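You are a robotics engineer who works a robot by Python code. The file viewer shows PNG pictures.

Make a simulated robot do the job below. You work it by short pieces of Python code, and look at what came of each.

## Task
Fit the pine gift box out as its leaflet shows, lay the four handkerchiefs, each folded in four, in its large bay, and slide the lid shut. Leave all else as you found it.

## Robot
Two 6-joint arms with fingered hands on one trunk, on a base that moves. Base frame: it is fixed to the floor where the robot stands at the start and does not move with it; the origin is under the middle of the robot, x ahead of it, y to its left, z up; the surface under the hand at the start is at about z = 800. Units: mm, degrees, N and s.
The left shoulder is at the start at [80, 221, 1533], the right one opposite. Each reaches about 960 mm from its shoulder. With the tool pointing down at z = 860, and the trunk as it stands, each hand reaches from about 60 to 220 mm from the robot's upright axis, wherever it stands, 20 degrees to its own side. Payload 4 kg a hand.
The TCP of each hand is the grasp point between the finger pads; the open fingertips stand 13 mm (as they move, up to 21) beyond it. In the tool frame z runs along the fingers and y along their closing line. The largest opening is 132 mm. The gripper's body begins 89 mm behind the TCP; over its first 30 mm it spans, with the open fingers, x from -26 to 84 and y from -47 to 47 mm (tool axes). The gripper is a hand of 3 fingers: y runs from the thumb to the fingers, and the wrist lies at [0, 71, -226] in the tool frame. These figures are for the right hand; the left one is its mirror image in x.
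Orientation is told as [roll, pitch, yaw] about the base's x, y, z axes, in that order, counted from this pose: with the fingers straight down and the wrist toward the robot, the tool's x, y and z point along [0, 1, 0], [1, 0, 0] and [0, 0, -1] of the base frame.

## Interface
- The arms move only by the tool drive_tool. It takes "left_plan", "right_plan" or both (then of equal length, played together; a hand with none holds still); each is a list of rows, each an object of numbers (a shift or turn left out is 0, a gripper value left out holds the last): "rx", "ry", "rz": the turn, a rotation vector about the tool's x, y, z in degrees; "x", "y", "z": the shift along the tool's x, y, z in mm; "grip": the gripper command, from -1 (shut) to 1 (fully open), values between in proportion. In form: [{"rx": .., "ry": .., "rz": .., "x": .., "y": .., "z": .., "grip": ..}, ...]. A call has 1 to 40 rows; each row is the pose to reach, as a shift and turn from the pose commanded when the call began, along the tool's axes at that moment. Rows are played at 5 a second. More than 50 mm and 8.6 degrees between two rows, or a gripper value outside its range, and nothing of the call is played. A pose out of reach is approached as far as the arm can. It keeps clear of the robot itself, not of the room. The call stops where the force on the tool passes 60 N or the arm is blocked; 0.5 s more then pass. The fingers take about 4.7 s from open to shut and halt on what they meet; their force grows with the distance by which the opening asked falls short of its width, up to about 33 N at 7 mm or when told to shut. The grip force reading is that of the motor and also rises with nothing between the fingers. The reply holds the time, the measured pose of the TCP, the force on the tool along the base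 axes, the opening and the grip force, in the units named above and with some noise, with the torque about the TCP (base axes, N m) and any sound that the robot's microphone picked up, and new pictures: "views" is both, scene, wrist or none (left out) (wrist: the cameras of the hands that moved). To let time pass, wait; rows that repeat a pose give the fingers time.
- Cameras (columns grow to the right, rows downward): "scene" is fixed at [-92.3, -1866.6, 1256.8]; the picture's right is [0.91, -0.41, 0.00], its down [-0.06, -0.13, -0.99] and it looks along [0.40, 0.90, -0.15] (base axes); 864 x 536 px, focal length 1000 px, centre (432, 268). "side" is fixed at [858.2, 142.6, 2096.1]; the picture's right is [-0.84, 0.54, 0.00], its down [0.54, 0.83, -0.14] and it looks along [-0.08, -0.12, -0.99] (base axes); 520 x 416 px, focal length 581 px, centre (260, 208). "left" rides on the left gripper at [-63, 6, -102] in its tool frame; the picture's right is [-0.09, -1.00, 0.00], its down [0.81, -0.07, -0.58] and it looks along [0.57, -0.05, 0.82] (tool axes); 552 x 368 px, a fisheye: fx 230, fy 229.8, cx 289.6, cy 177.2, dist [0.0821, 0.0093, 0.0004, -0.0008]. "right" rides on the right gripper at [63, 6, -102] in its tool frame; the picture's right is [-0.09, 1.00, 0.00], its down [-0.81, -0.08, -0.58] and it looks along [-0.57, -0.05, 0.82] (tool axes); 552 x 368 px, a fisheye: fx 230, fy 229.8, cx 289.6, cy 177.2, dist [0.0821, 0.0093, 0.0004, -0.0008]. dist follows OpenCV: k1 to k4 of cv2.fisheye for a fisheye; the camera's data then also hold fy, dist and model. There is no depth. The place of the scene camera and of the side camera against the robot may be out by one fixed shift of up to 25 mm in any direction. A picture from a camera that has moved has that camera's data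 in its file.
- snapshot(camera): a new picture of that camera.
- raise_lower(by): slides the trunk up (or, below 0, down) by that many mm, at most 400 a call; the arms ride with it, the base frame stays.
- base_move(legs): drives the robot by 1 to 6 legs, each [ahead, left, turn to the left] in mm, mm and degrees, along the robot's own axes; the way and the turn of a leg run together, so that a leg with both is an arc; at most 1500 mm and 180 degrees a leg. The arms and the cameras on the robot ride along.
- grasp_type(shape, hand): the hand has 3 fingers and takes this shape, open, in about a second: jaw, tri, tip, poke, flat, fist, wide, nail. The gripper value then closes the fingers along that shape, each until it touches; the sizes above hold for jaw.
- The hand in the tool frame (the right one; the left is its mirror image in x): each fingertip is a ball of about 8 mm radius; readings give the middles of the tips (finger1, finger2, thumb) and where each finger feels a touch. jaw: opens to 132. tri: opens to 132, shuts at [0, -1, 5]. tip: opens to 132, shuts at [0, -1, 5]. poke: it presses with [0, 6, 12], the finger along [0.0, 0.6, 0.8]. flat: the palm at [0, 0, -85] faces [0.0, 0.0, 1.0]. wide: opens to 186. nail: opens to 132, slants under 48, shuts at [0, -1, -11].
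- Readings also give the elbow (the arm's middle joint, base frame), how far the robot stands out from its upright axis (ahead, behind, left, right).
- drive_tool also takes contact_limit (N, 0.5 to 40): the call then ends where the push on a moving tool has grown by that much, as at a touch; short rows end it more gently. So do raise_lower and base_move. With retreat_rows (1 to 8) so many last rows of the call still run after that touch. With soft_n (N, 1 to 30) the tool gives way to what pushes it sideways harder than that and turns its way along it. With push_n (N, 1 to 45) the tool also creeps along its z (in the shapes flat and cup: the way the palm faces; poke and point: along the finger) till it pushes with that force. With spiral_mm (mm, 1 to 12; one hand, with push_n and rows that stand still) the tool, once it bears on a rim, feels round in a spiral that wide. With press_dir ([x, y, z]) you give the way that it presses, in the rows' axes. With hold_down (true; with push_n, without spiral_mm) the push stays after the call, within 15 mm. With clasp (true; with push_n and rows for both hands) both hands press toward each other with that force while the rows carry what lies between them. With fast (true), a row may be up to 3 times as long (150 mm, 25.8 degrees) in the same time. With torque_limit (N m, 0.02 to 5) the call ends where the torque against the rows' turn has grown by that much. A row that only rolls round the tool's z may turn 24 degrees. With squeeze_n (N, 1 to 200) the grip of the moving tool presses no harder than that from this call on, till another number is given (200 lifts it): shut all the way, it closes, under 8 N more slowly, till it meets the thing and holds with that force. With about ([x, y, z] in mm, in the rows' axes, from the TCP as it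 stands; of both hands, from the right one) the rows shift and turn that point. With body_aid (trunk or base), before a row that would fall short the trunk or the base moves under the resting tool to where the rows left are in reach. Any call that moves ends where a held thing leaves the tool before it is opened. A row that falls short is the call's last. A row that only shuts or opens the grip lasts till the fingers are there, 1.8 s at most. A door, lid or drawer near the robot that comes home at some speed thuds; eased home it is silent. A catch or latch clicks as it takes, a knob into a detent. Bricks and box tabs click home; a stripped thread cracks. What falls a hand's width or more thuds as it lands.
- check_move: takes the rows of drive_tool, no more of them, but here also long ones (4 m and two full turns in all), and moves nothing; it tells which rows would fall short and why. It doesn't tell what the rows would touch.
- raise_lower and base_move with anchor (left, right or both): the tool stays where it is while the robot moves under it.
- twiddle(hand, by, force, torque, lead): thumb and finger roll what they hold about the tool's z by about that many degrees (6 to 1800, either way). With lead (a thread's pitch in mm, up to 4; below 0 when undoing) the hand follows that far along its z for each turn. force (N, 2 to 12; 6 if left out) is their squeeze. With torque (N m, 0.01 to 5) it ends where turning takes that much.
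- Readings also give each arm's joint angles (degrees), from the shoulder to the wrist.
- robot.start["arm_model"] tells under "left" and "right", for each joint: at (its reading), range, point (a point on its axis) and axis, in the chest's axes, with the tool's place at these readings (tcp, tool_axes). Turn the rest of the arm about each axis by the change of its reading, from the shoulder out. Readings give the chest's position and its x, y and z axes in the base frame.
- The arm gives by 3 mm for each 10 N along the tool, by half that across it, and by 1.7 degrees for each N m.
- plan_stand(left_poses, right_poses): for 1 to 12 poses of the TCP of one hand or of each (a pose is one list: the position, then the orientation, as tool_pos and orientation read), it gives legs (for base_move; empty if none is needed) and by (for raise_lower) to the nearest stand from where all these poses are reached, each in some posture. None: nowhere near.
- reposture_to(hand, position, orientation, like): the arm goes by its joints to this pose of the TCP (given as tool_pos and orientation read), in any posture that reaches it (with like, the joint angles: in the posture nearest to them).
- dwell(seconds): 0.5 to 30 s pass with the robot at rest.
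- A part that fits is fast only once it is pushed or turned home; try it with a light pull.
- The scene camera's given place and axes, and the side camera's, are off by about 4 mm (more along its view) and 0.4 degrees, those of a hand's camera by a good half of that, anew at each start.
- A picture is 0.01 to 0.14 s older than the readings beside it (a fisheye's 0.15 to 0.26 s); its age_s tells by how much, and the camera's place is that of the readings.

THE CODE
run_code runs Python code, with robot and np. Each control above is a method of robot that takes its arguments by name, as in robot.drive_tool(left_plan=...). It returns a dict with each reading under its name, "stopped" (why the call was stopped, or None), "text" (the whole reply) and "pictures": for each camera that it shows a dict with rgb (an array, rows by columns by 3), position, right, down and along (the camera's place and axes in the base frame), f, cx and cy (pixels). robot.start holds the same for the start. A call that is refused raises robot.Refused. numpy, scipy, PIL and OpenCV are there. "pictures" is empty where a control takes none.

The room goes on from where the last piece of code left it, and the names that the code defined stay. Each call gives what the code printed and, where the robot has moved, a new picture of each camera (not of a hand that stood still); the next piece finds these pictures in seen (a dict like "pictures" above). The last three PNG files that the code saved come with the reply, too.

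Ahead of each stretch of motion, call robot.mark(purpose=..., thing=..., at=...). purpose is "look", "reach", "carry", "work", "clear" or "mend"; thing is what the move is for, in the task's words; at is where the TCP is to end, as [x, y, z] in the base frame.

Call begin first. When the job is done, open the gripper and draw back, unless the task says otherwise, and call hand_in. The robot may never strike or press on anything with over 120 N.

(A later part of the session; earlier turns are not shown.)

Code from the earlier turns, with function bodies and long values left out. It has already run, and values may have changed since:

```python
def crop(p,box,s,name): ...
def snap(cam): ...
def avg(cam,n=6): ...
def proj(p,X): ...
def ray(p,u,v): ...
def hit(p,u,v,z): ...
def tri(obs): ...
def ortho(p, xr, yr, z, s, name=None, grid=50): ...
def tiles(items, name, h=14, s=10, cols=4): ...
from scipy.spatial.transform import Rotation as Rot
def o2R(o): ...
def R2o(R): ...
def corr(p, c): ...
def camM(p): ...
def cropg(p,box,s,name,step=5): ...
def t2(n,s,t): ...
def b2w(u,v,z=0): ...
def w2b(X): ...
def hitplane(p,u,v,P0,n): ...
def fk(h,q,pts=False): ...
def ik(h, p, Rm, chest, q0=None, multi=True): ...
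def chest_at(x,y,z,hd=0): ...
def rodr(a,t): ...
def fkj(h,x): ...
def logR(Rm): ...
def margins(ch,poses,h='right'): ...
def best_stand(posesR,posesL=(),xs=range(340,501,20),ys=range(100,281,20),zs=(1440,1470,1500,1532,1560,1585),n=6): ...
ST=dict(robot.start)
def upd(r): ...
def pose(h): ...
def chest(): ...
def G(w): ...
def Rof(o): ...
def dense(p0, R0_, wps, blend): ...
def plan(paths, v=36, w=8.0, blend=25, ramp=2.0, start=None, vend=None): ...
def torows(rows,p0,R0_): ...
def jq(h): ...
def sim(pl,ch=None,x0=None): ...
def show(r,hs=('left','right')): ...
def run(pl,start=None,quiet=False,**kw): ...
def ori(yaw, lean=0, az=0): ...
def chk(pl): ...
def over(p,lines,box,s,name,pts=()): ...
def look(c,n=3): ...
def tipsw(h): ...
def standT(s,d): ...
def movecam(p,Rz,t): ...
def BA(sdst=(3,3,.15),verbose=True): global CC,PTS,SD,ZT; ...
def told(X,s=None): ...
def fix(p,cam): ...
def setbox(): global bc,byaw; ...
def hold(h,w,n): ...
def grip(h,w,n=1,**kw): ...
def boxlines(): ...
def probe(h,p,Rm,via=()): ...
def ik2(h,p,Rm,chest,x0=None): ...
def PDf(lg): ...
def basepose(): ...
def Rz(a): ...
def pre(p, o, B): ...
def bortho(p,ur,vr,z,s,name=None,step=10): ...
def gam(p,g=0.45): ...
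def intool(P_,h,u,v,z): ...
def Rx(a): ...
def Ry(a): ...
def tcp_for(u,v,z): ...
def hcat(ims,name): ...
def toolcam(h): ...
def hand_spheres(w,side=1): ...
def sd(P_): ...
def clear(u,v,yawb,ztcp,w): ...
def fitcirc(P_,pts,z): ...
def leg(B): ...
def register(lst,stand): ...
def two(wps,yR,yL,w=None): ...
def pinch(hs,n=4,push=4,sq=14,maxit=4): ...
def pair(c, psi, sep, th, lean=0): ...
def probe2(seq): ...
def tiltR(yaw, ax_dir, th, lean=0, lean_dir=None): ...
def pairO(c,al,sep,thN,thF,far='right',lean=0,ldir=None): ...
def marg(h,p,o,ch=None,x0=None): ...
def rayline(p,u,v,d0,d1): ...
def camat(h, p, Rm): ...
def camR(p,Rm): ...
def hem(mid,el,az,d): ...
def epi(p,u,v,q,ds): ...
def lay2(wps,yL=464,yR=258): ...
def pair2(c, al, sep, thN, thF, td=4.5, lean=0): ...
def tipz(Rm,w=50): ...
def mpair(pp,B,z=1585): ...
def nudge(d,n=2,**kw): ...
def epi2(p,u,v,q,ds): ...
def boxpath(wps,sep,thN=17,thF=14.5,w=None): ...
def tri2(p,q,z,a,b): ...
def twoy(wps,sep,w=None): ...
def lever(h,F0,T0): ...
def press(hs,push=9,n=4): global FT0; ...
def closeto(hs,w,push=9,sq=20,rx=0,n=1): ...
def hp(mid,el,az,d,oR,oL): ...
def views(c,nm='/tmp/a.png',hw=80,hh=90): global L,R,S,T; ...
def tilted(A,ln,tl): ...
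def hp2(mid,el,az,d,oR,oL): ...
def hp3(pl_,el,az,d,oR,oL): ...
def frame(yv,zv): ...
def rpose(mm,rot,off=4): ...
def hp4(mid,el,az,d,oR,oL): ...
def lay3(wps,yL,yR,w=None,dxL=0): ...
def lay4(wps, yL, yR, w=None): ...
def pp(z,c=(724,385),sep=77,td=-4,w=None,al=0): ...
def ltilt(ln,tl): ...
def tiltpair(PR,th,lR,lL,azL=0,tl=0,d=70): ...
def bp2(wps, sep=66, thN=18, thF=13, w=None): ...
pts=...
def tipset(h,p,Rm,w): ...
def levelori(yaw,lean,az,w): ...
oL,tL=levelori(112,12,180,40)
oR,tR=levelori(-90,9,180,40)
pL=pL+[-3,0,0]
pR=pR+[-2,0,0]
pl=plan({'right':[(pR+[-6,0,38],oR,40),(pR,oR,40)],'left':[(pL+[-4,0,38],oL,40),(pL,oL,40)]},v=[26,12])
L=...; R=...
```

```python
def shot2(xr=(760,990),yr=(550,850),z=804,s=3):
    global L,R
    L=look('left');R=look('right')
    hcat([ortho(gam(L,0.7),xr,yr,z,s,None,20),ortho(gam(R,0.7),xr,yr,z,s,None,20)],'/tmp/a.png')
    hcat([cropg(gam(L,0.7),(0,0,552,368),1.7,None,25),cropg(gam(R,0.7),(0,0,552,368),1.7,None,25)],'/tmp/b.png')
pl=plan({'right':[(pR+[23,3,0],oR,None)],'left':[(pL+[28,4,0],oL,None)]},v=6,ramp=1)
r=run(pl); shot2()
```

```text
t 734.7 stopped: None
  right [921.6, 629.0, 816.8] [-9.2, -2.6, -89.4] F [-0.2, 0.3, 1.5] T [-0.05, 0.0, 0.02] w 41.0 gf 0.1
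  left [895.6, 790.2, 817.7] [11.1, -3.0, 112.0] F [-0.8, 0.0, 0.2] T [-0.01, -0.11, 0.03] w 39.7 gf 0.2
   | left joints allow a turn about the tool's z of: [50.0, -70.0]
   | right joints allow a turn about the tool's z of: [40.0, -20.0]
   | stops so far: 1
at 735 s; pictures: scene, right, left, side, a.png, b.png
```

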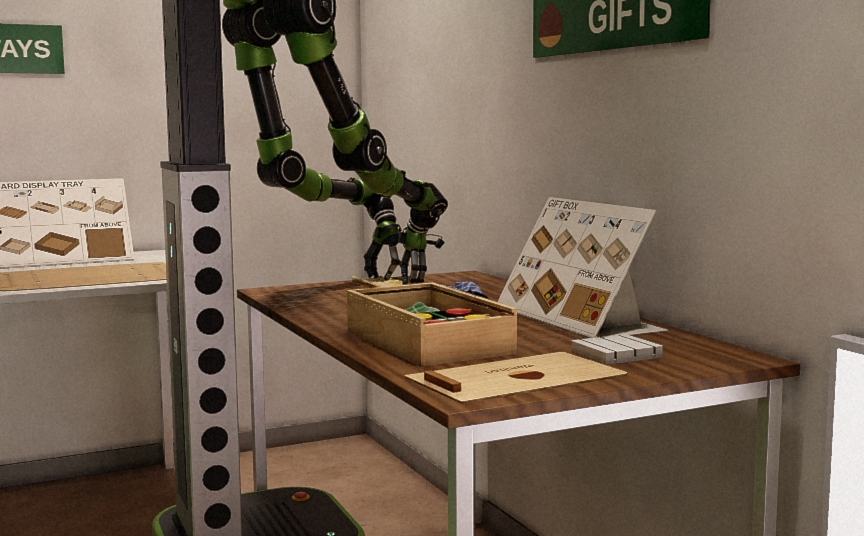

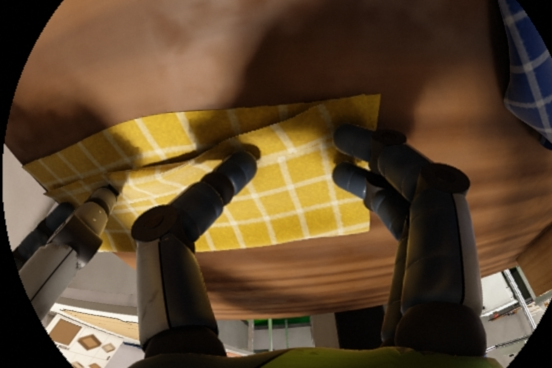

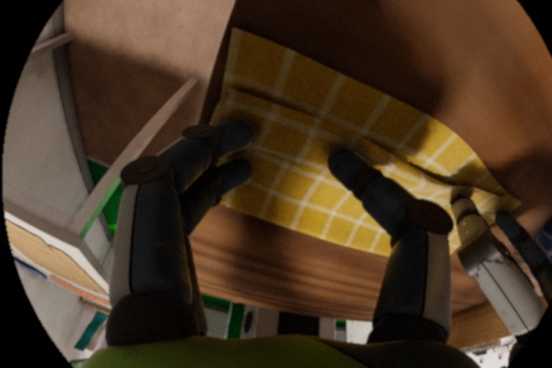

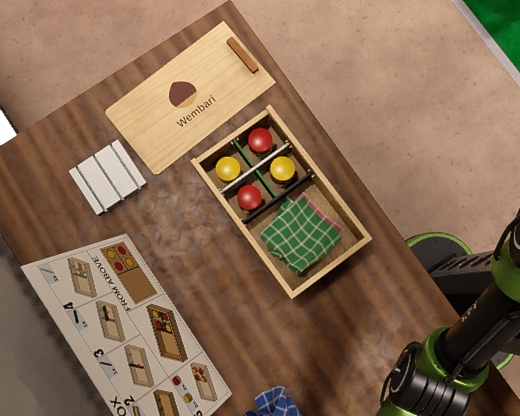

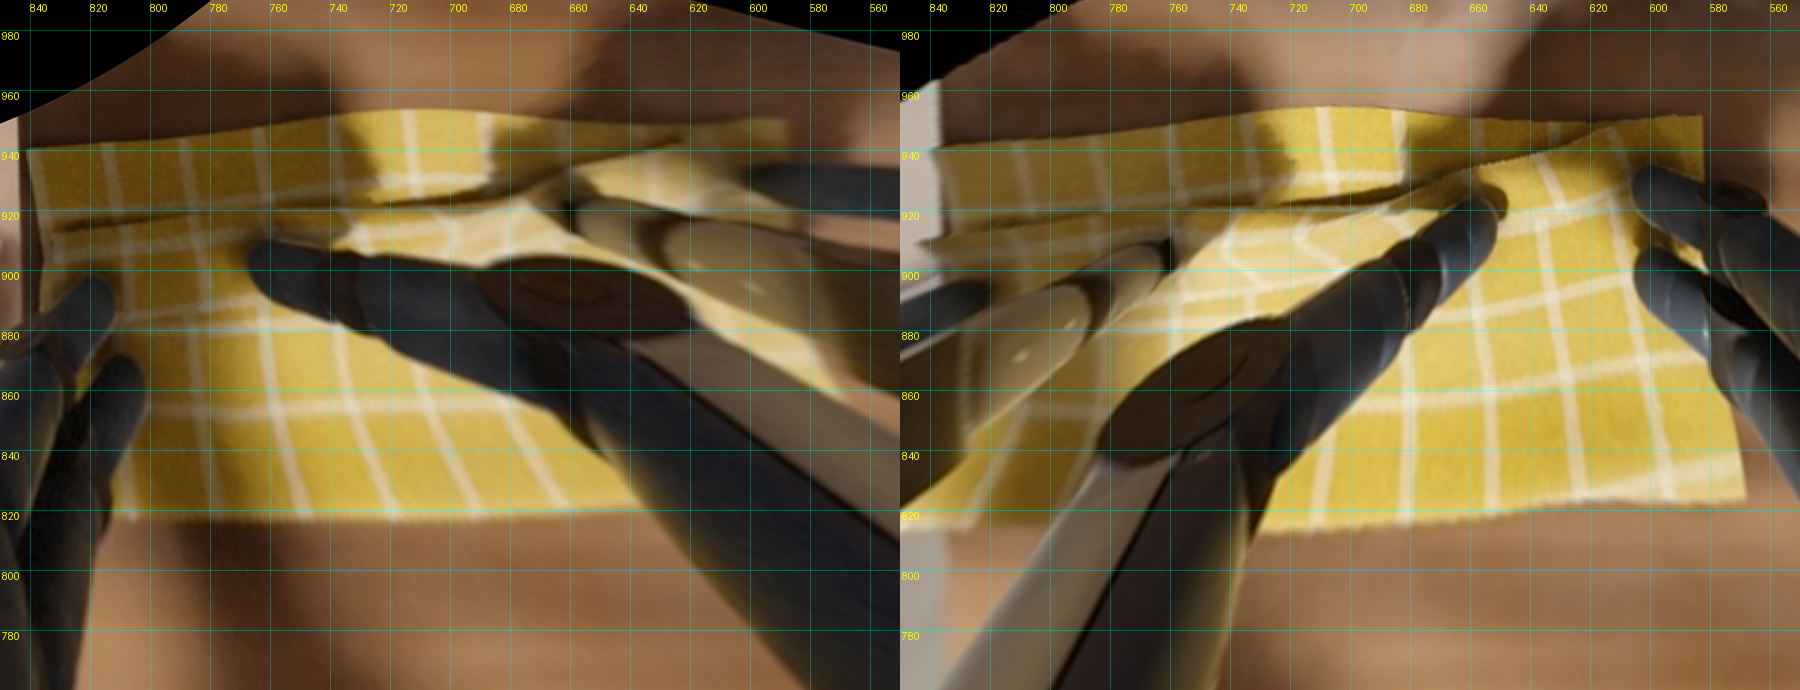

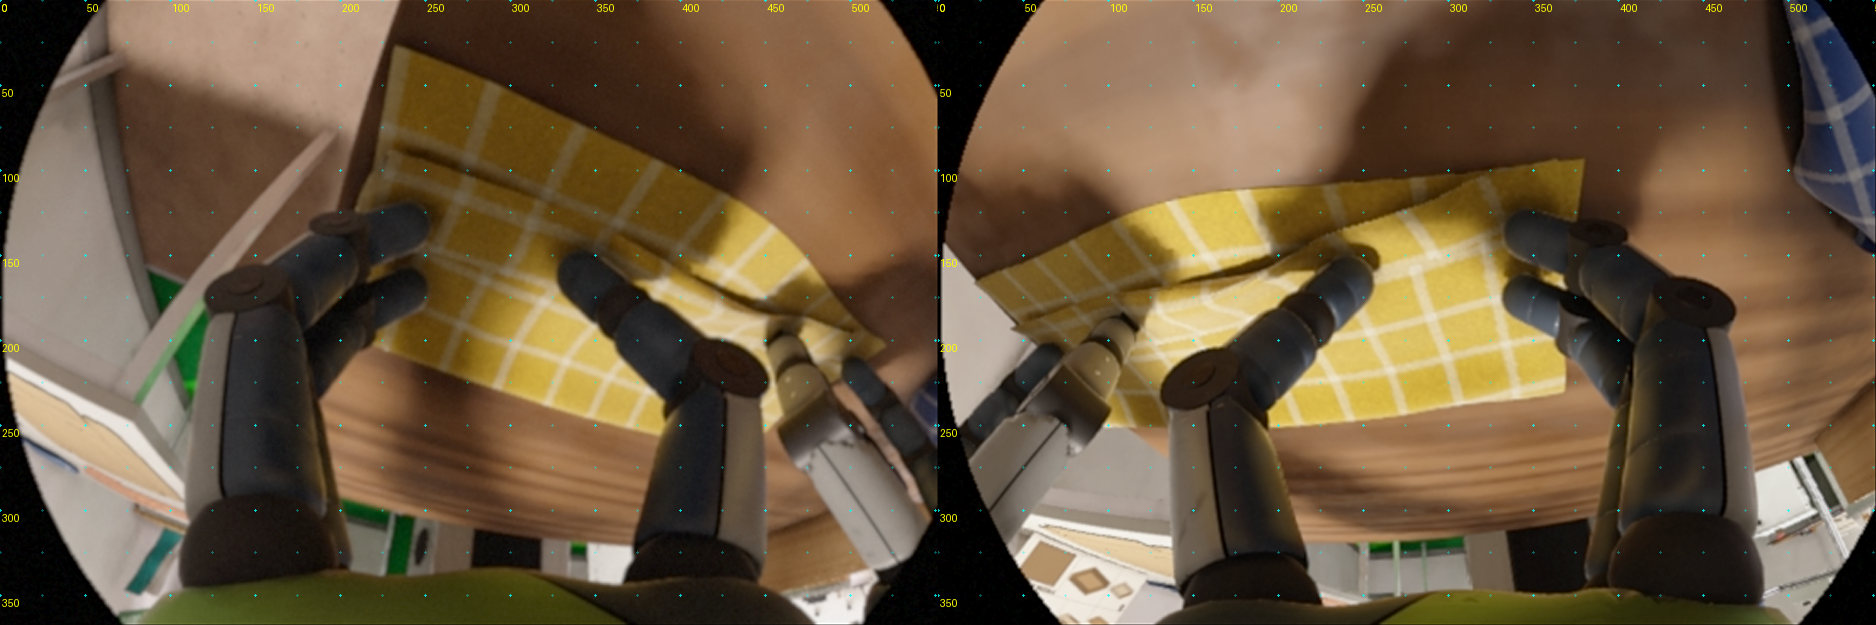

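```python
for cz in (1500,1475,1450,1430):
    ch=chest_at(442,495.5,cz,-0.5)
    print(cz,[marg('right',p,ori(yw,1.5,0),ch) for p,yw in (((918,622,850),-14),((918,622,817),-14),((932,625,817),-14),((946,628,817),-14),((946,628,817),-25),((918,622,817),-25))],
     [marg('left',p,ori(180,1.5,0),ch) for p in ((885,785,850),(885,785,817),(920,785,817),(920,785,870))])
L=look('left',5);R=look('right',5)
hcat([cropg(gam(L,0.6),(190,10,460,260),3.5,None,10),cropg(gam(R,0.7),(130,70,400,260),3.5,None,10)],'/tmp/a.png')
```

```text
1500 [15, -99, -99, -99, -99, 19] [9, 11, 8, 6]
1475 [10, 18, 8, -99, -99, 20] [8, 9, 7, 5]
1450 [5, 11, 14, 18, 19, 15] [7, 8, 6, 4]
1430 [1, 7, 9, 12, 15, 11] [6, 7, 5, 4]
at 735 s; pictures: a.png
```

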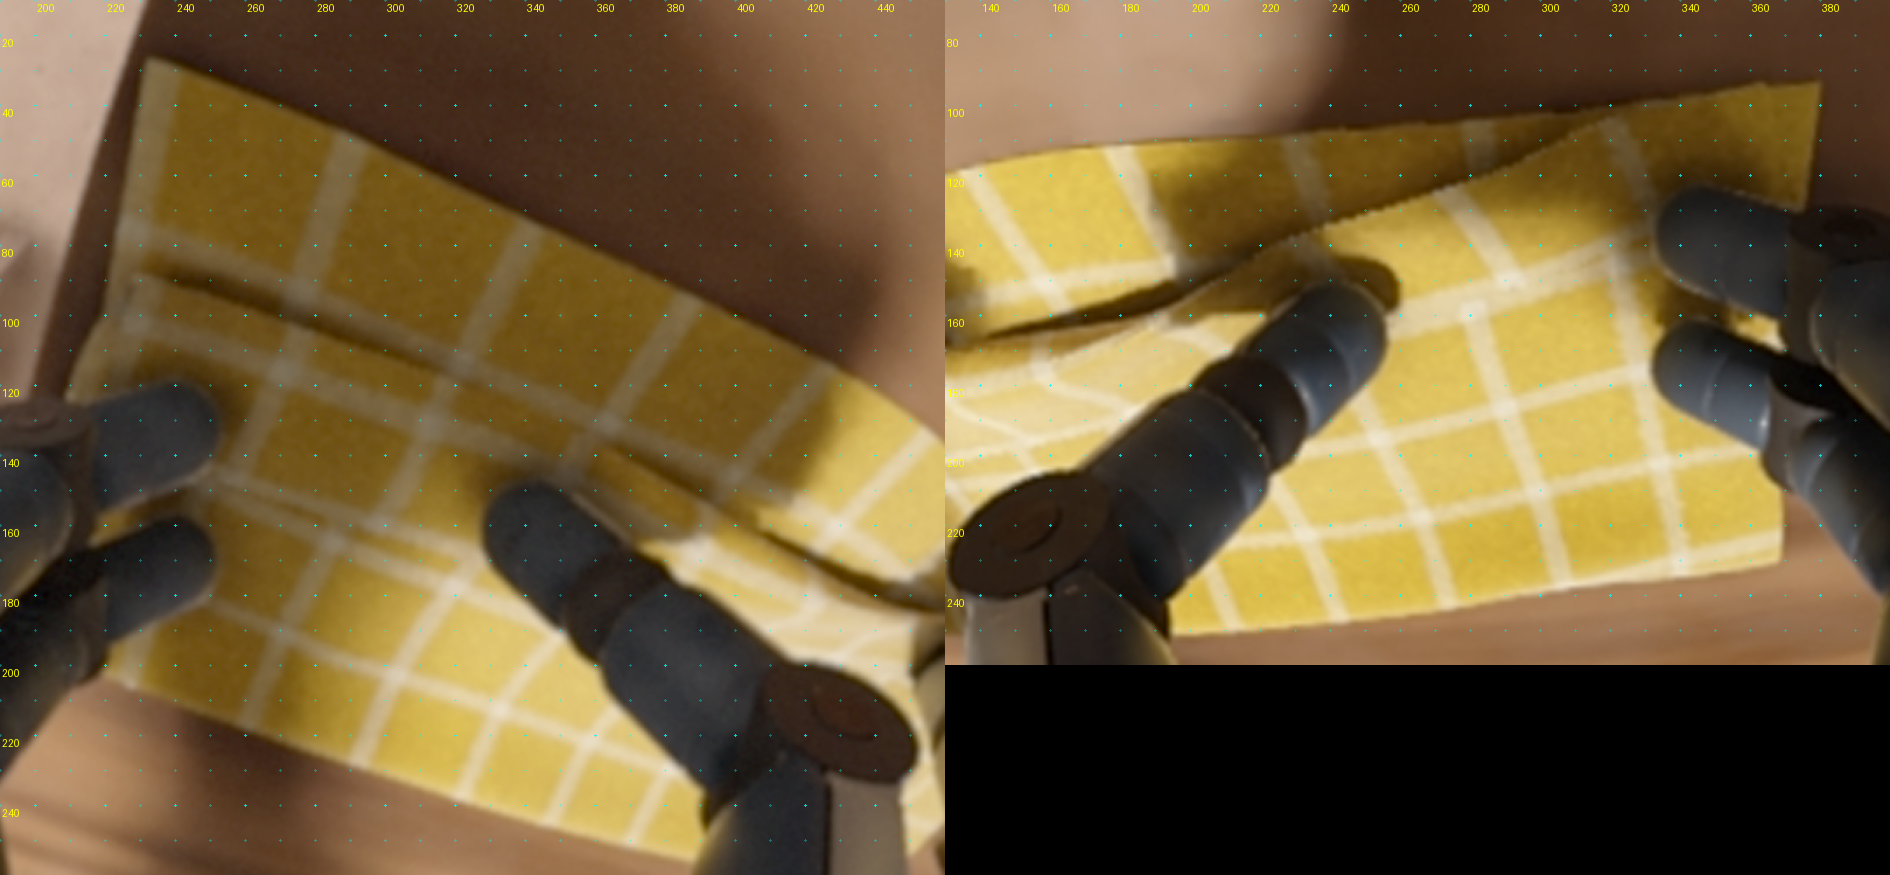

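```python
oR=ori(-9,1.0,0); oL=ori(180,1.5,0)
pR=np.array([918,617,821.]); pL=np.array([885,787,822.])
robot.mark(purpose='mend',thing='yellow handkerchief',at=[885,787,817])
pl=plan({'right':[((920,628,848),ori(-85,6,180),25),(pR+[0,0,62],ori(-12,6,0),10)],'left':[((895,790,848),ori(116,9,180),25),(pL+[0,0,62],oL,10)]},v=[16,30])
if chk(pl):
    r=run(pl)
    r=upd(robot.raise_lower(by=-40)); print(chest()[0])
    pl=plan({'right':[(pR,oR,10)],'left':[(pL,oL,10)]},v=10)
    if chk(pl):
        r=run(pl); print([t.round(1) for t in tipsw('left')],[t.round(1) for t in tipsw('right')]); shot2()
```

```text
right 14 rows; margins [40, 45, 45, 41, 37, 33, 29, 25, 21, 17, 14, 11, 8, 8] end [ -37.   29.   55.   27. -105.   50.] max dj 7
left 14 rows; margins [22, 22, 22, 24, 22, 20, 19, 17, 15, 14, 13, 12, 10, 8] end [ 14. -14. 107.  11. -53. 162.] max dj 9
every row is in reach
t 738.0 stopped: None
  right [917.1, 616.6, 883.8] [1.4, -6.2, -12.0] F [-0.5, -0.6, -0.5] T [0.07, -0.08, -0.03] w 9.9 gf 0.1
  left [885.3, 786.6, 884.3] [-0.1, 1.7, 179.9] F [0.2, -0.2, -0.5] T [0.05, 0.03, 0.0] w 9.6 gf 0.1
   | left joints allow a turn about the tool's z of: [100.0, 0.0]
   | right joints allow a turn about the tool's z of: [120.0, -230.0]
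   | stops so far: 1
[ 447.8  497.  1460. ]
right 5 rows; margins [8, 8, 9, 10, 11] end [ -36.   36.   38.   27. -102.   43.] max dj 6
left 5 rows; margins [8, 8, 8, 8, 8] end [ 14. -13. 103.  12. -50. 162.] max dj 1
every row is in reach
t 740.8 stopped: None
  right [918.0, 617.0, 820.8] [0.1, -1.0, -9.1] F [0.5, 0.0, 0.4] T [-0.02, 0.08, 0.0] w 9.9 gf 0.1
  left [885.1, 787.2, 821.8] [-0.1, 1.6, 179.9] F [-0.5, -0.5, 0.2] T [0.1, -0.06, 0.02] w 9.6 gf 0.0
   | left joints allow a turn about the tool's z of: [110.0, 0.0]
   | right joints allow a turn about the tool's z of: [120.0, -220.0]
   | stops so far: 1
[array([873.4, 798.9, 816.8]), array([872.2, 775.8, 816.2]), array([899.4, 787.9, 818.6])] [array([931.3, 626.5, 816.5]), array([929.4, 602.6, 815.3]), array([904.5, 619.1, 816.8])]
at 741 s; pictures: scene, right, left, side, a.png, b.png
```

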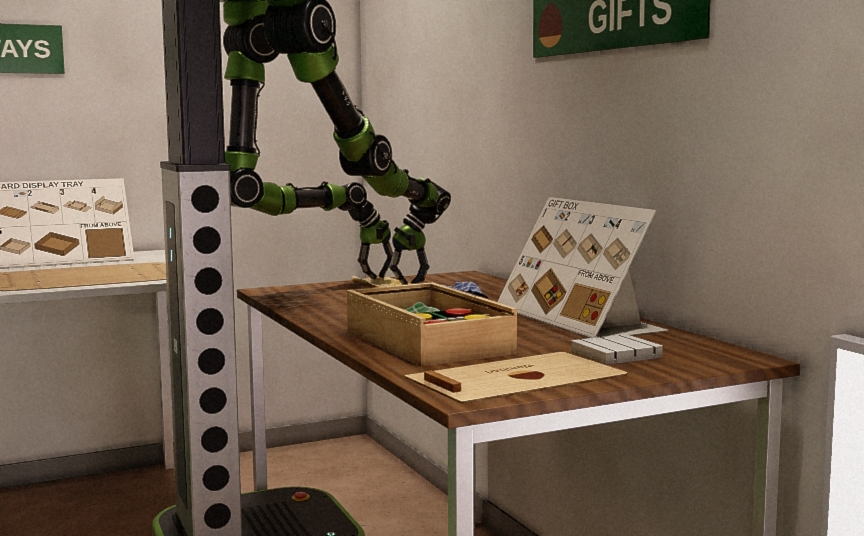

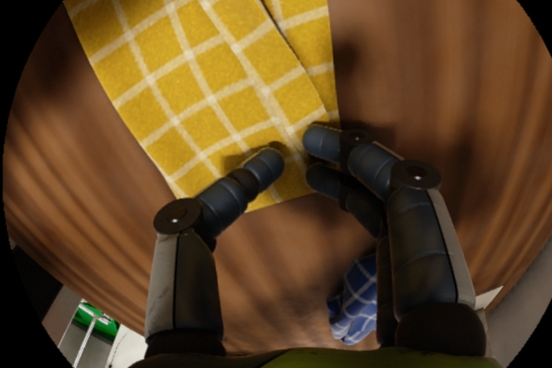

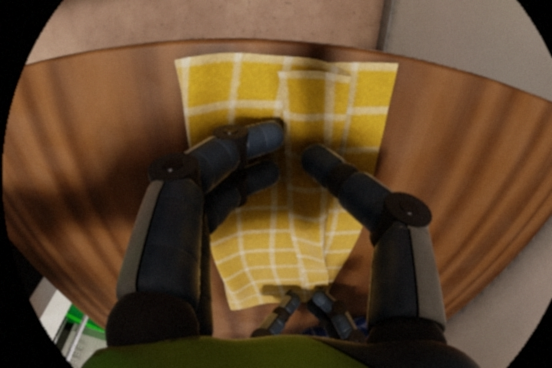

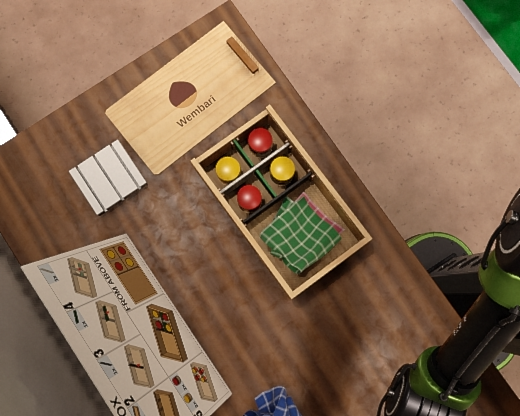

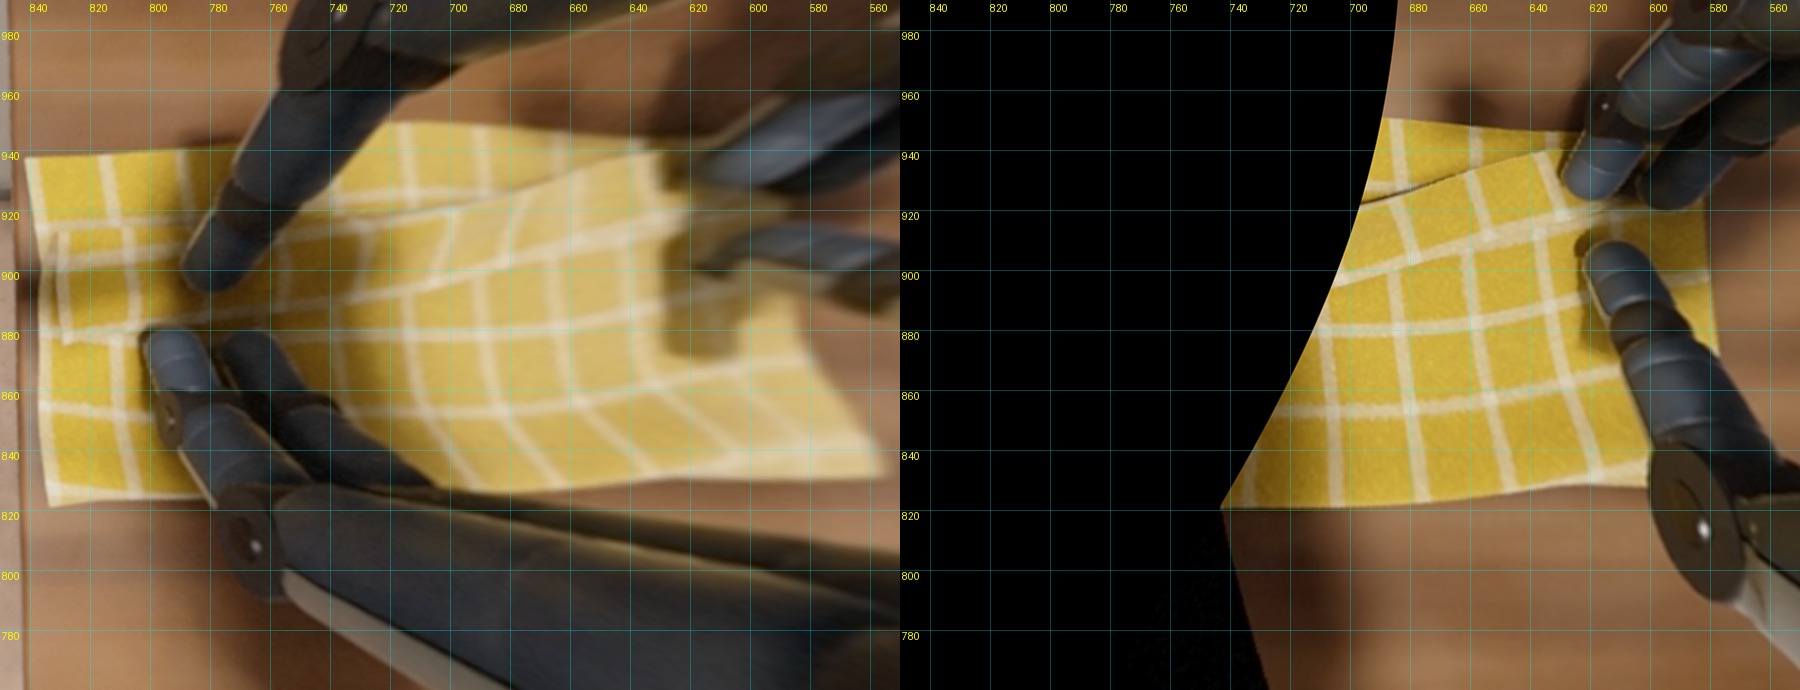

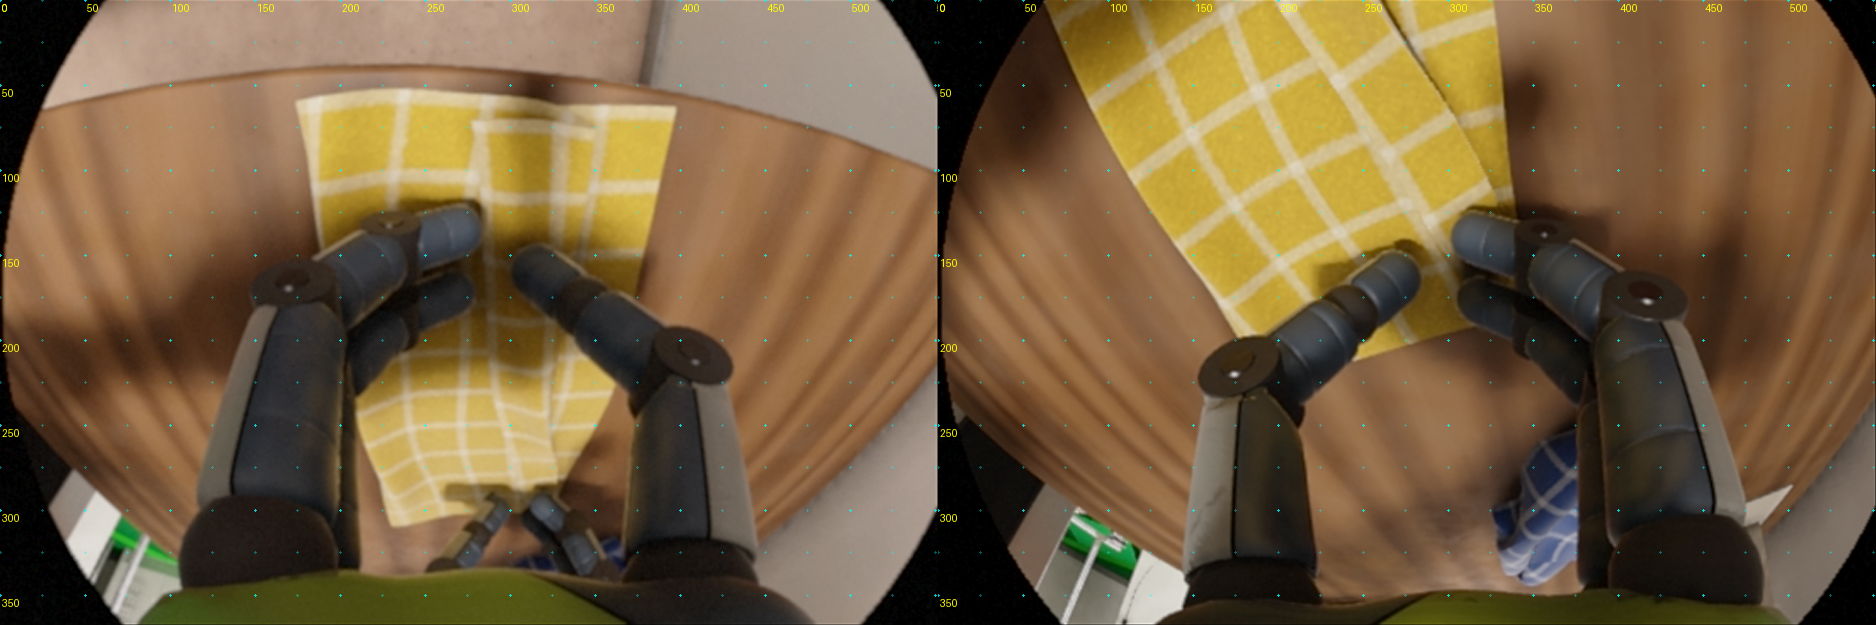

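```python
pl=plan({'right':[(pR+[-2,0,-3.5],oR,None)],'left':[(pL+[-4,0,-4.5],oL,None)]},v=10,ramp=0.01); r=run(pl,quiet=True)
r=press(['left','right'],push=3.5,n=3)
def spreadrows(h,w0,w1,n,sgn):
    return [{'y':sgn*(w1-w0)/2*k/n,'grip':G(w0+(w1-w0)*k/n)} for k in range(1,n+1)]
r=upd(robot.drive_tool(left_plan=spreadrows('left',10,50,9,-1),right_plan=spreadrows('right',10,42,9,1),push_n=3.5)); show(r)
print([t.round(1) for t in tipsw('left')],[t.round(1) for t in tipsw('right')]); shot2()
```

```text
left z 815.1 Fz, lever x, lever y(+fingers) (4.4, 18, -9) None [[-11.9, 13.4, 5.1], [11.4, 13.0, 5.2], [-0.7, -14.2, 3.6]]
right z 815.3 Fz, lever x, lever y(+fingers) (2.3, -3, 41) None [[11.5, 11.6, 4.5], [-12.4, 13.4, 5.7], [-0.1, -13.7, 3.8]]
t 745.3 stopped: None
  left [900.8, 786.4, 815.8] [0.3, 1.2, 179.8] F [-0.9, -0.6, 3.3] T [0.08, 0.11, 0.02] w 52.5 gf 0.0
  right [932.4, 614.8, 812.7] [0.1, -0.9, -9.1] F [0.1, 1.1, 0.6] T [-0.14, 0.01, 0.01] w 30.4 gf 9.4
   | left joints allow a turn about the tool's z of: [120.0, 0.0]
   | right joints allow a turn about the tool's z of: [120.0, -10.0]
   | stops so far: 1
[array([863.5, 797.6, 810.2]), array([865.7, 774.8, 810.5]), array([935.2, 787.1, 811.7])] [array([947.9, 625.4, 810.9]), array([951.6, 599.7, 810.2]), array([918.8, 616.7, 813.8])]
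at 746 s; pictures: scene, right, left, side, a.png, b.png
```

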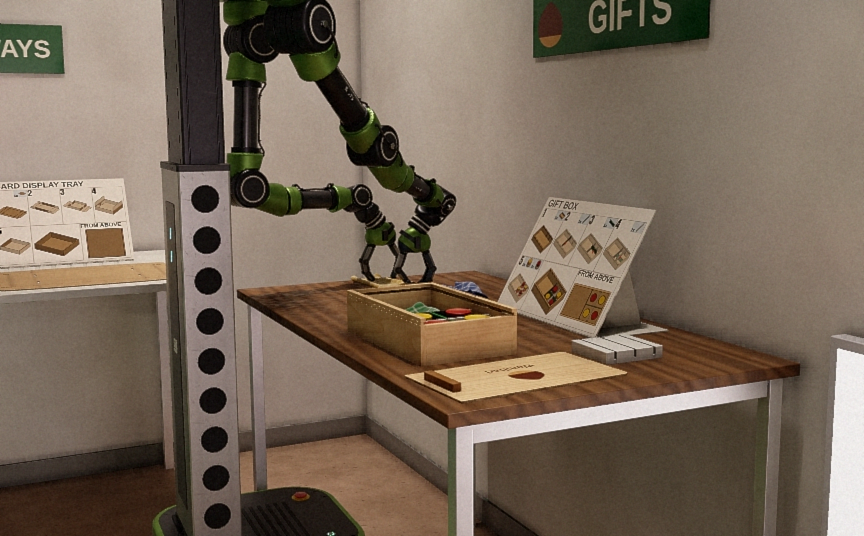

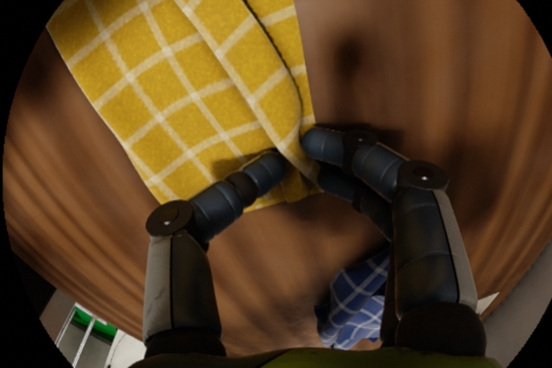

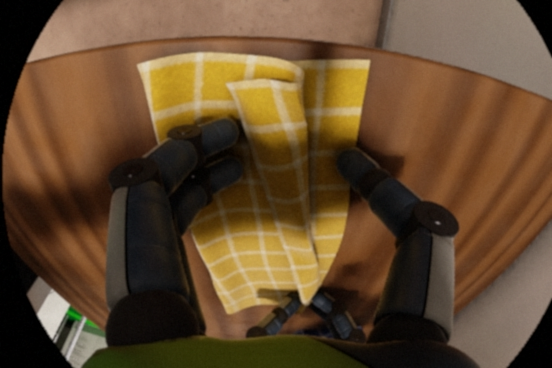

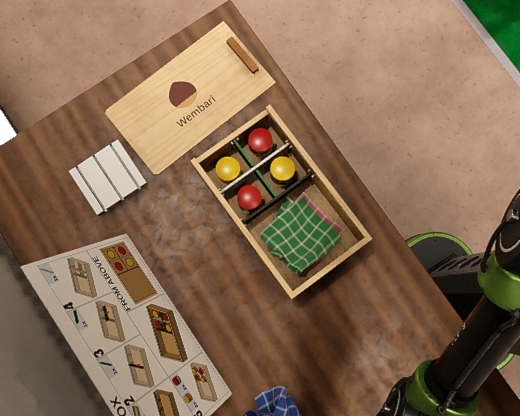

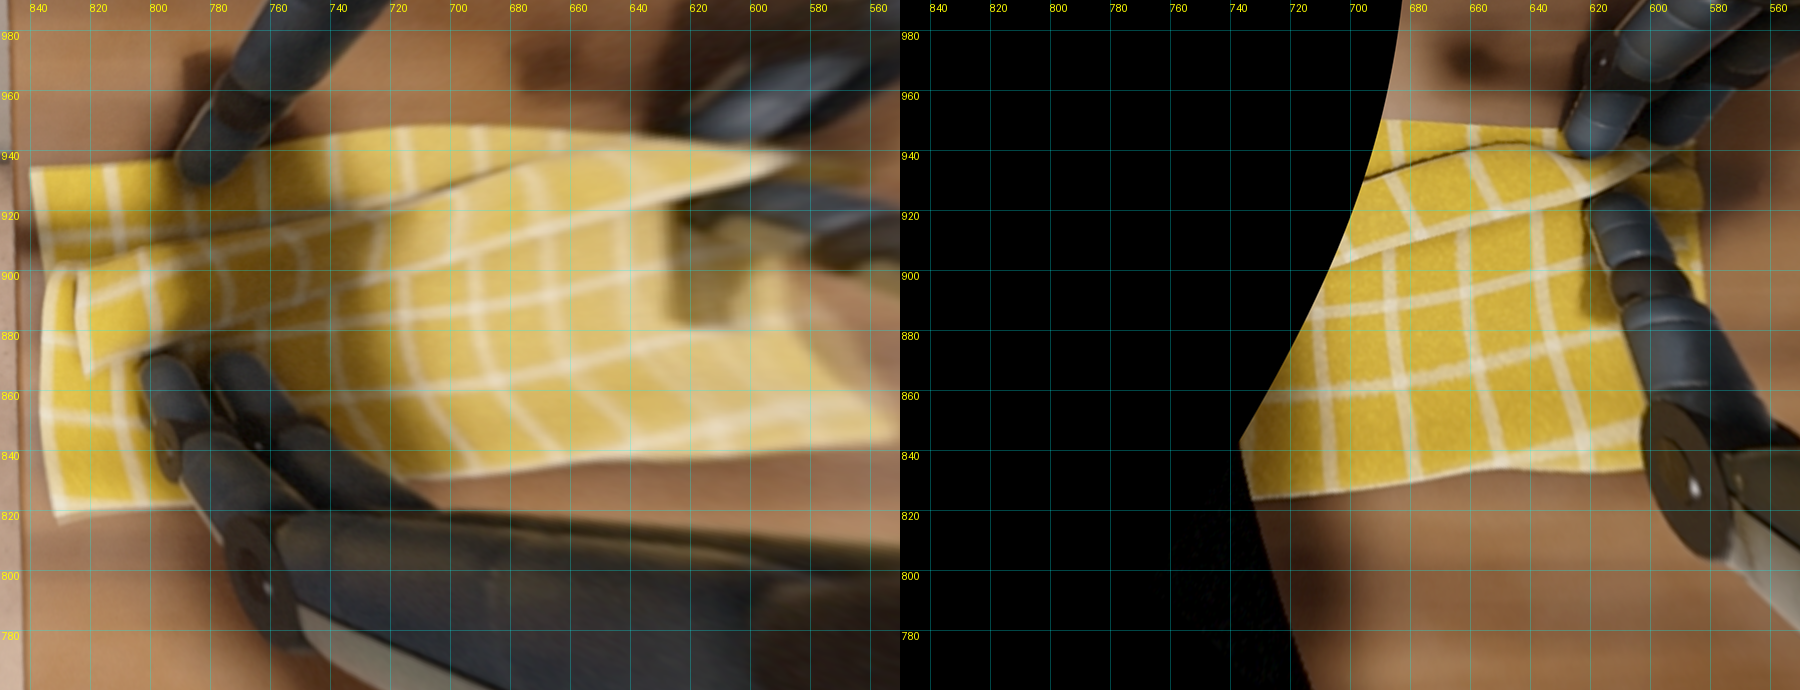

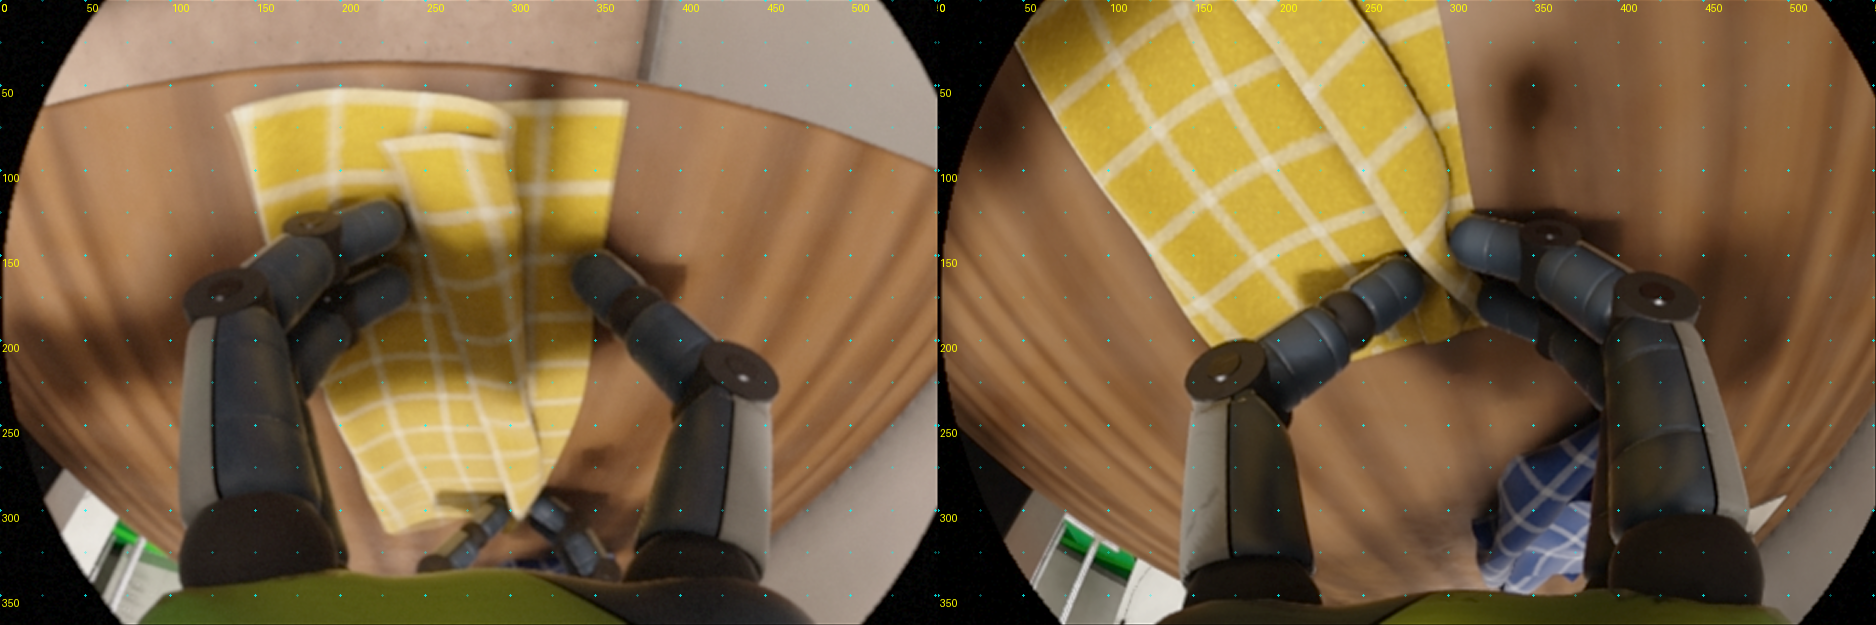

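```python
L=look('left',5);R=look('right',5);S=look('scene',5)
cropg(gam(L,0.7),(190,50,370,330),4.5,'/tmp/a.png',10)
cropg(gam(R,0.7),(130,0,350,220),5.5,'/tmp/b.png',10)
c1=np.ravel(proj(S,np.array([890,700,815.])))
cropg(gam(S,0.7),(c1[0]-45,c1[1]-25,c1[0]+45,c1[1]+20),16,'/tmp/c.png',5)
print(L['position'],R['position'],ST['right_fingertips'],ST['left_fingertips'])
```

```text
[892.53 848.04 918.03] [943.64 676.96 914.81] [[12.9, 13.6, 2.0], [-11.9, 21.3, 2.8], [-0.3, -13.7, -1.3]] [[-11.1, 37.4, 4.8], [11.7, 35.2, 4.6], [-0.8, -34.3, 4.8]]
at 746 s; pictures: a.png, b.png, c.png
```

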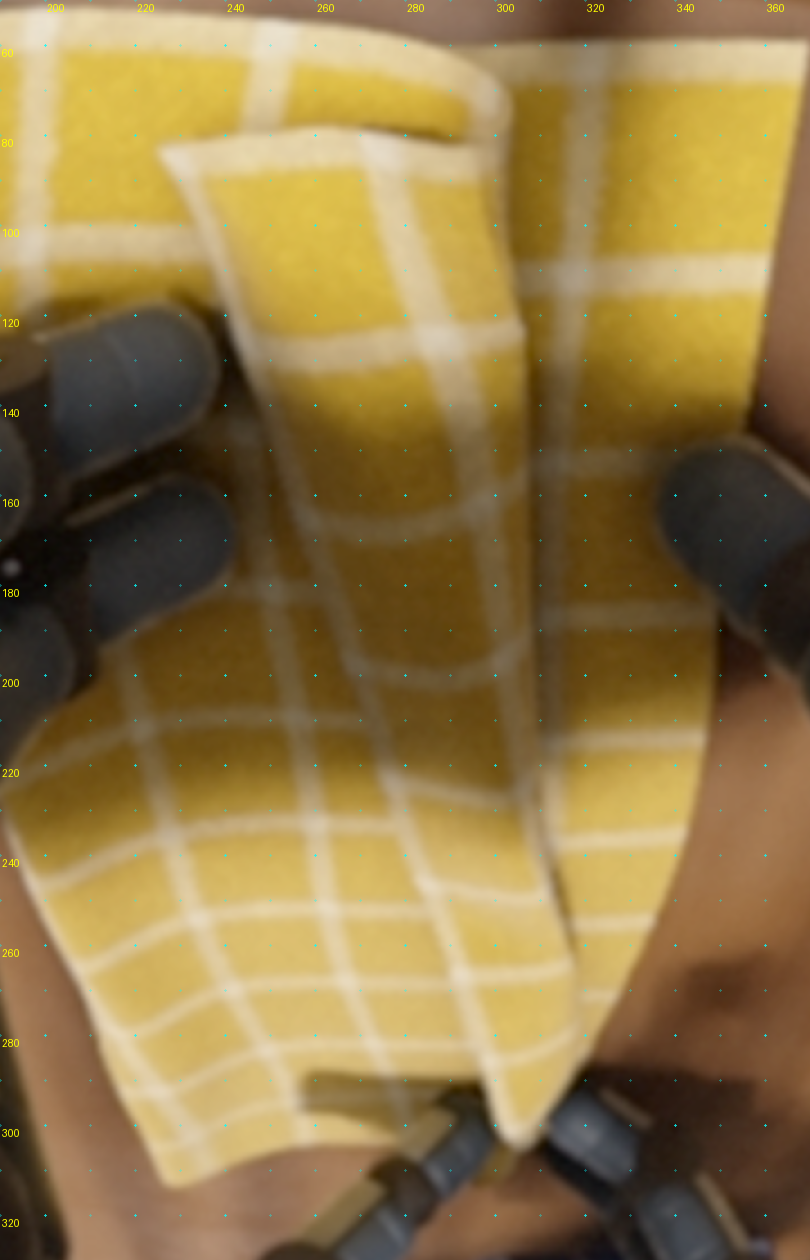

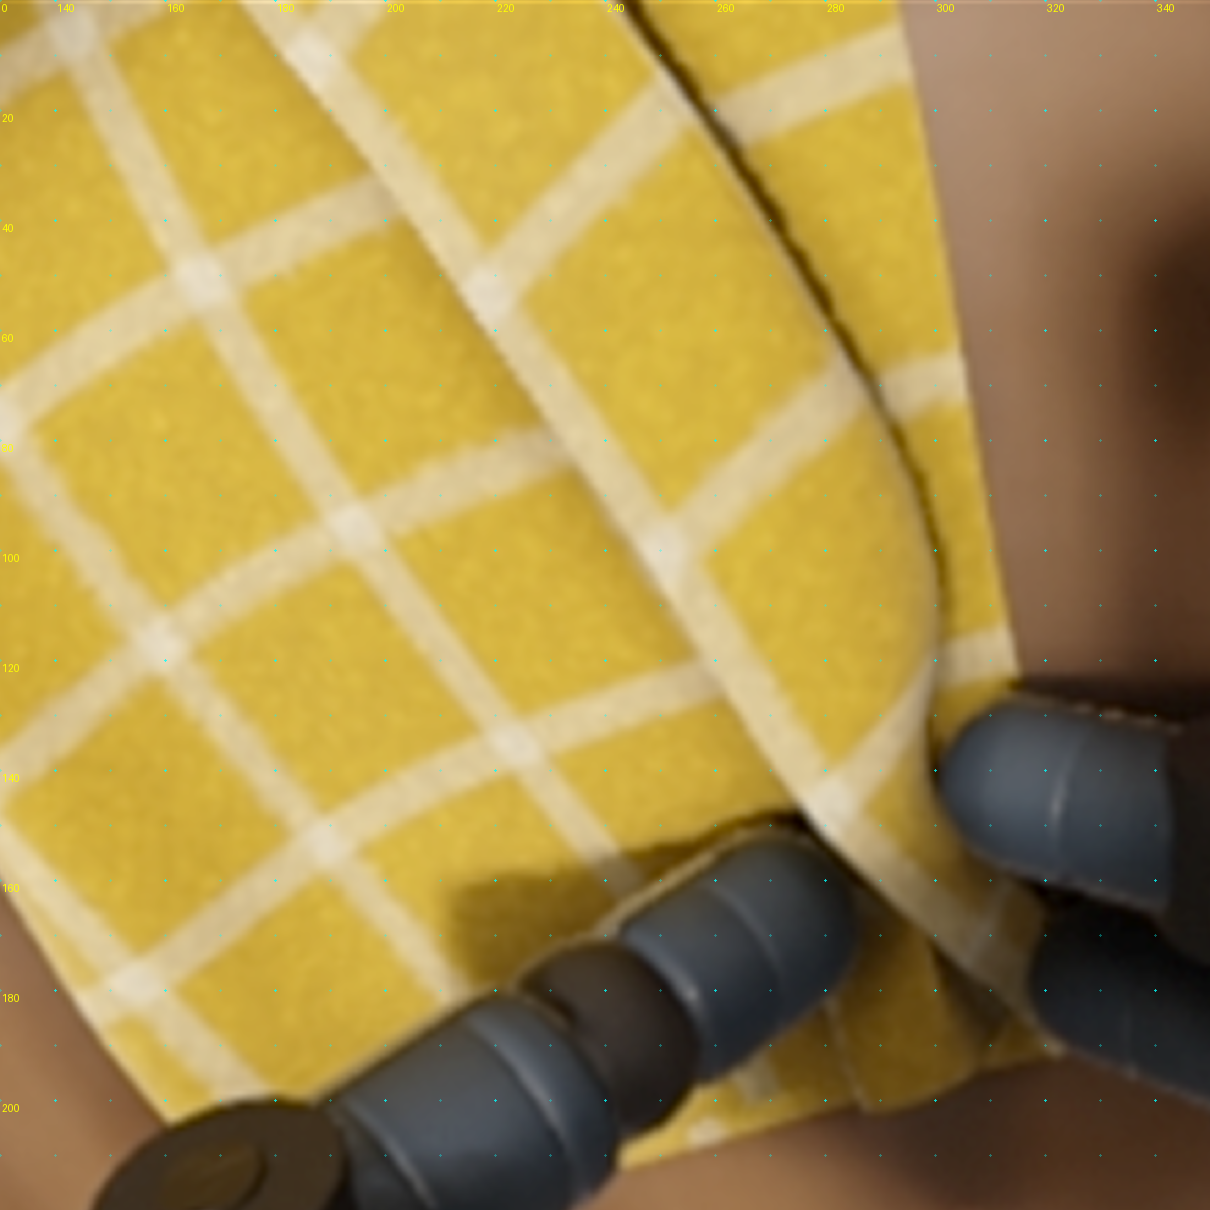

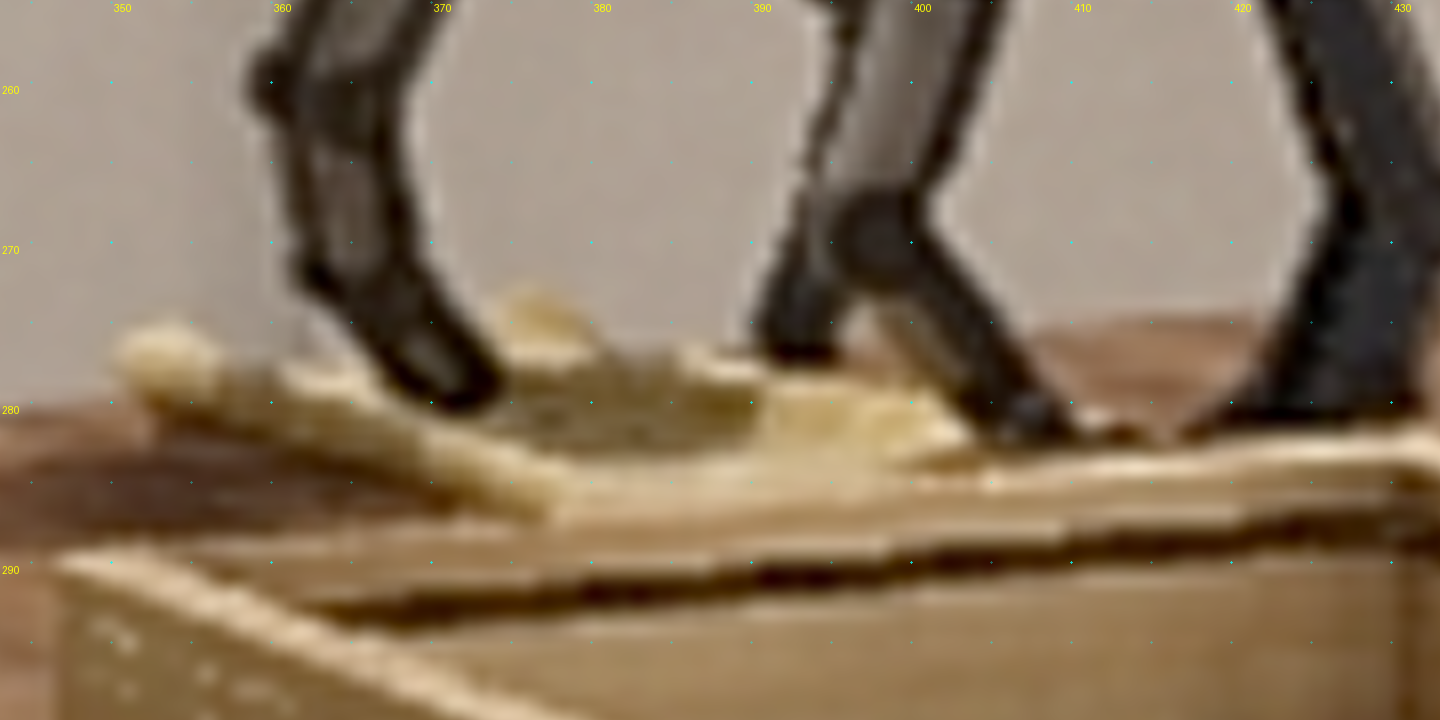

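```python
for k,(a,b) in {'c5':((186,9),(285,246)),'c6':((219,53),(292,267)),'c7':((251,100),(298,285)),'c8':((281,146),(303,301)),'top l3 c6':((166,51),(262,251)),'top l3 c7':((193,96),(265,268)),'top l3 c8':((224,135),(271,282))}.items():
    X,e=tri([(R,*a),(L,*b)]); print(k,X.round(1),e[0],e[1])
for k,uv in {'c0':(227,83),'c1':(246,128),'c2':(259,163),'c3':(270,196),'c4':(278,221),'c5':(285,246)}.items():
    print(k,[hit(L,*uv,z)[:2].round(0) for z in (804,810,816,822)])
```

```text
c5 [904.6 700.9 803.9] [ 0.1 -0.1] [-0.  0.]
c6 [912.9 676.8 807.6] [-0.7  0.5] [ 0.4 -0.2]
c7 [920.8 652.6 811.8] [-0.6  0.5] [ 0.4 -0.1]
c8 [928.4 628.6 816.9] [-0.6  0.4] [ 0.3 -0.1]
top l3 c6 [886.2 687.3 800. ] [ 0.3 -0.2] [-0.2  0.1]
top l3 c7 [889.6 661.1 799.8] [-0.6  0.5] [ 0.4 -0.2]
top l3 c8 [896.5 635.  799.4] [-1.3  1. ] [ 0.8 -0.4]
c0 [array([866., 822.]), array([868., 823.]), array([869., 825.]), array([870., 826.])]
c1 [array([876., 798.]), array([877., 801.]), array([878., 803.]), array([879., 806.])]
c2 [array([883., 777.]), array([884., 780.]), array([884., 784.]), array([885., 788.])]
c3 [array([891., 752.]), array([891., 757.]), array([891., 762.]), array([891., 767.])]
c4 [array([897., 729.]), array([897., 736.]), array([897., 742.]), array([897., 748.])]
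c5 [array([905., 701.]), array([904., 709.]), array([903., 717.]), array([903., 724.])]
at 746 s; pictures: none, as the robot has not moved
```

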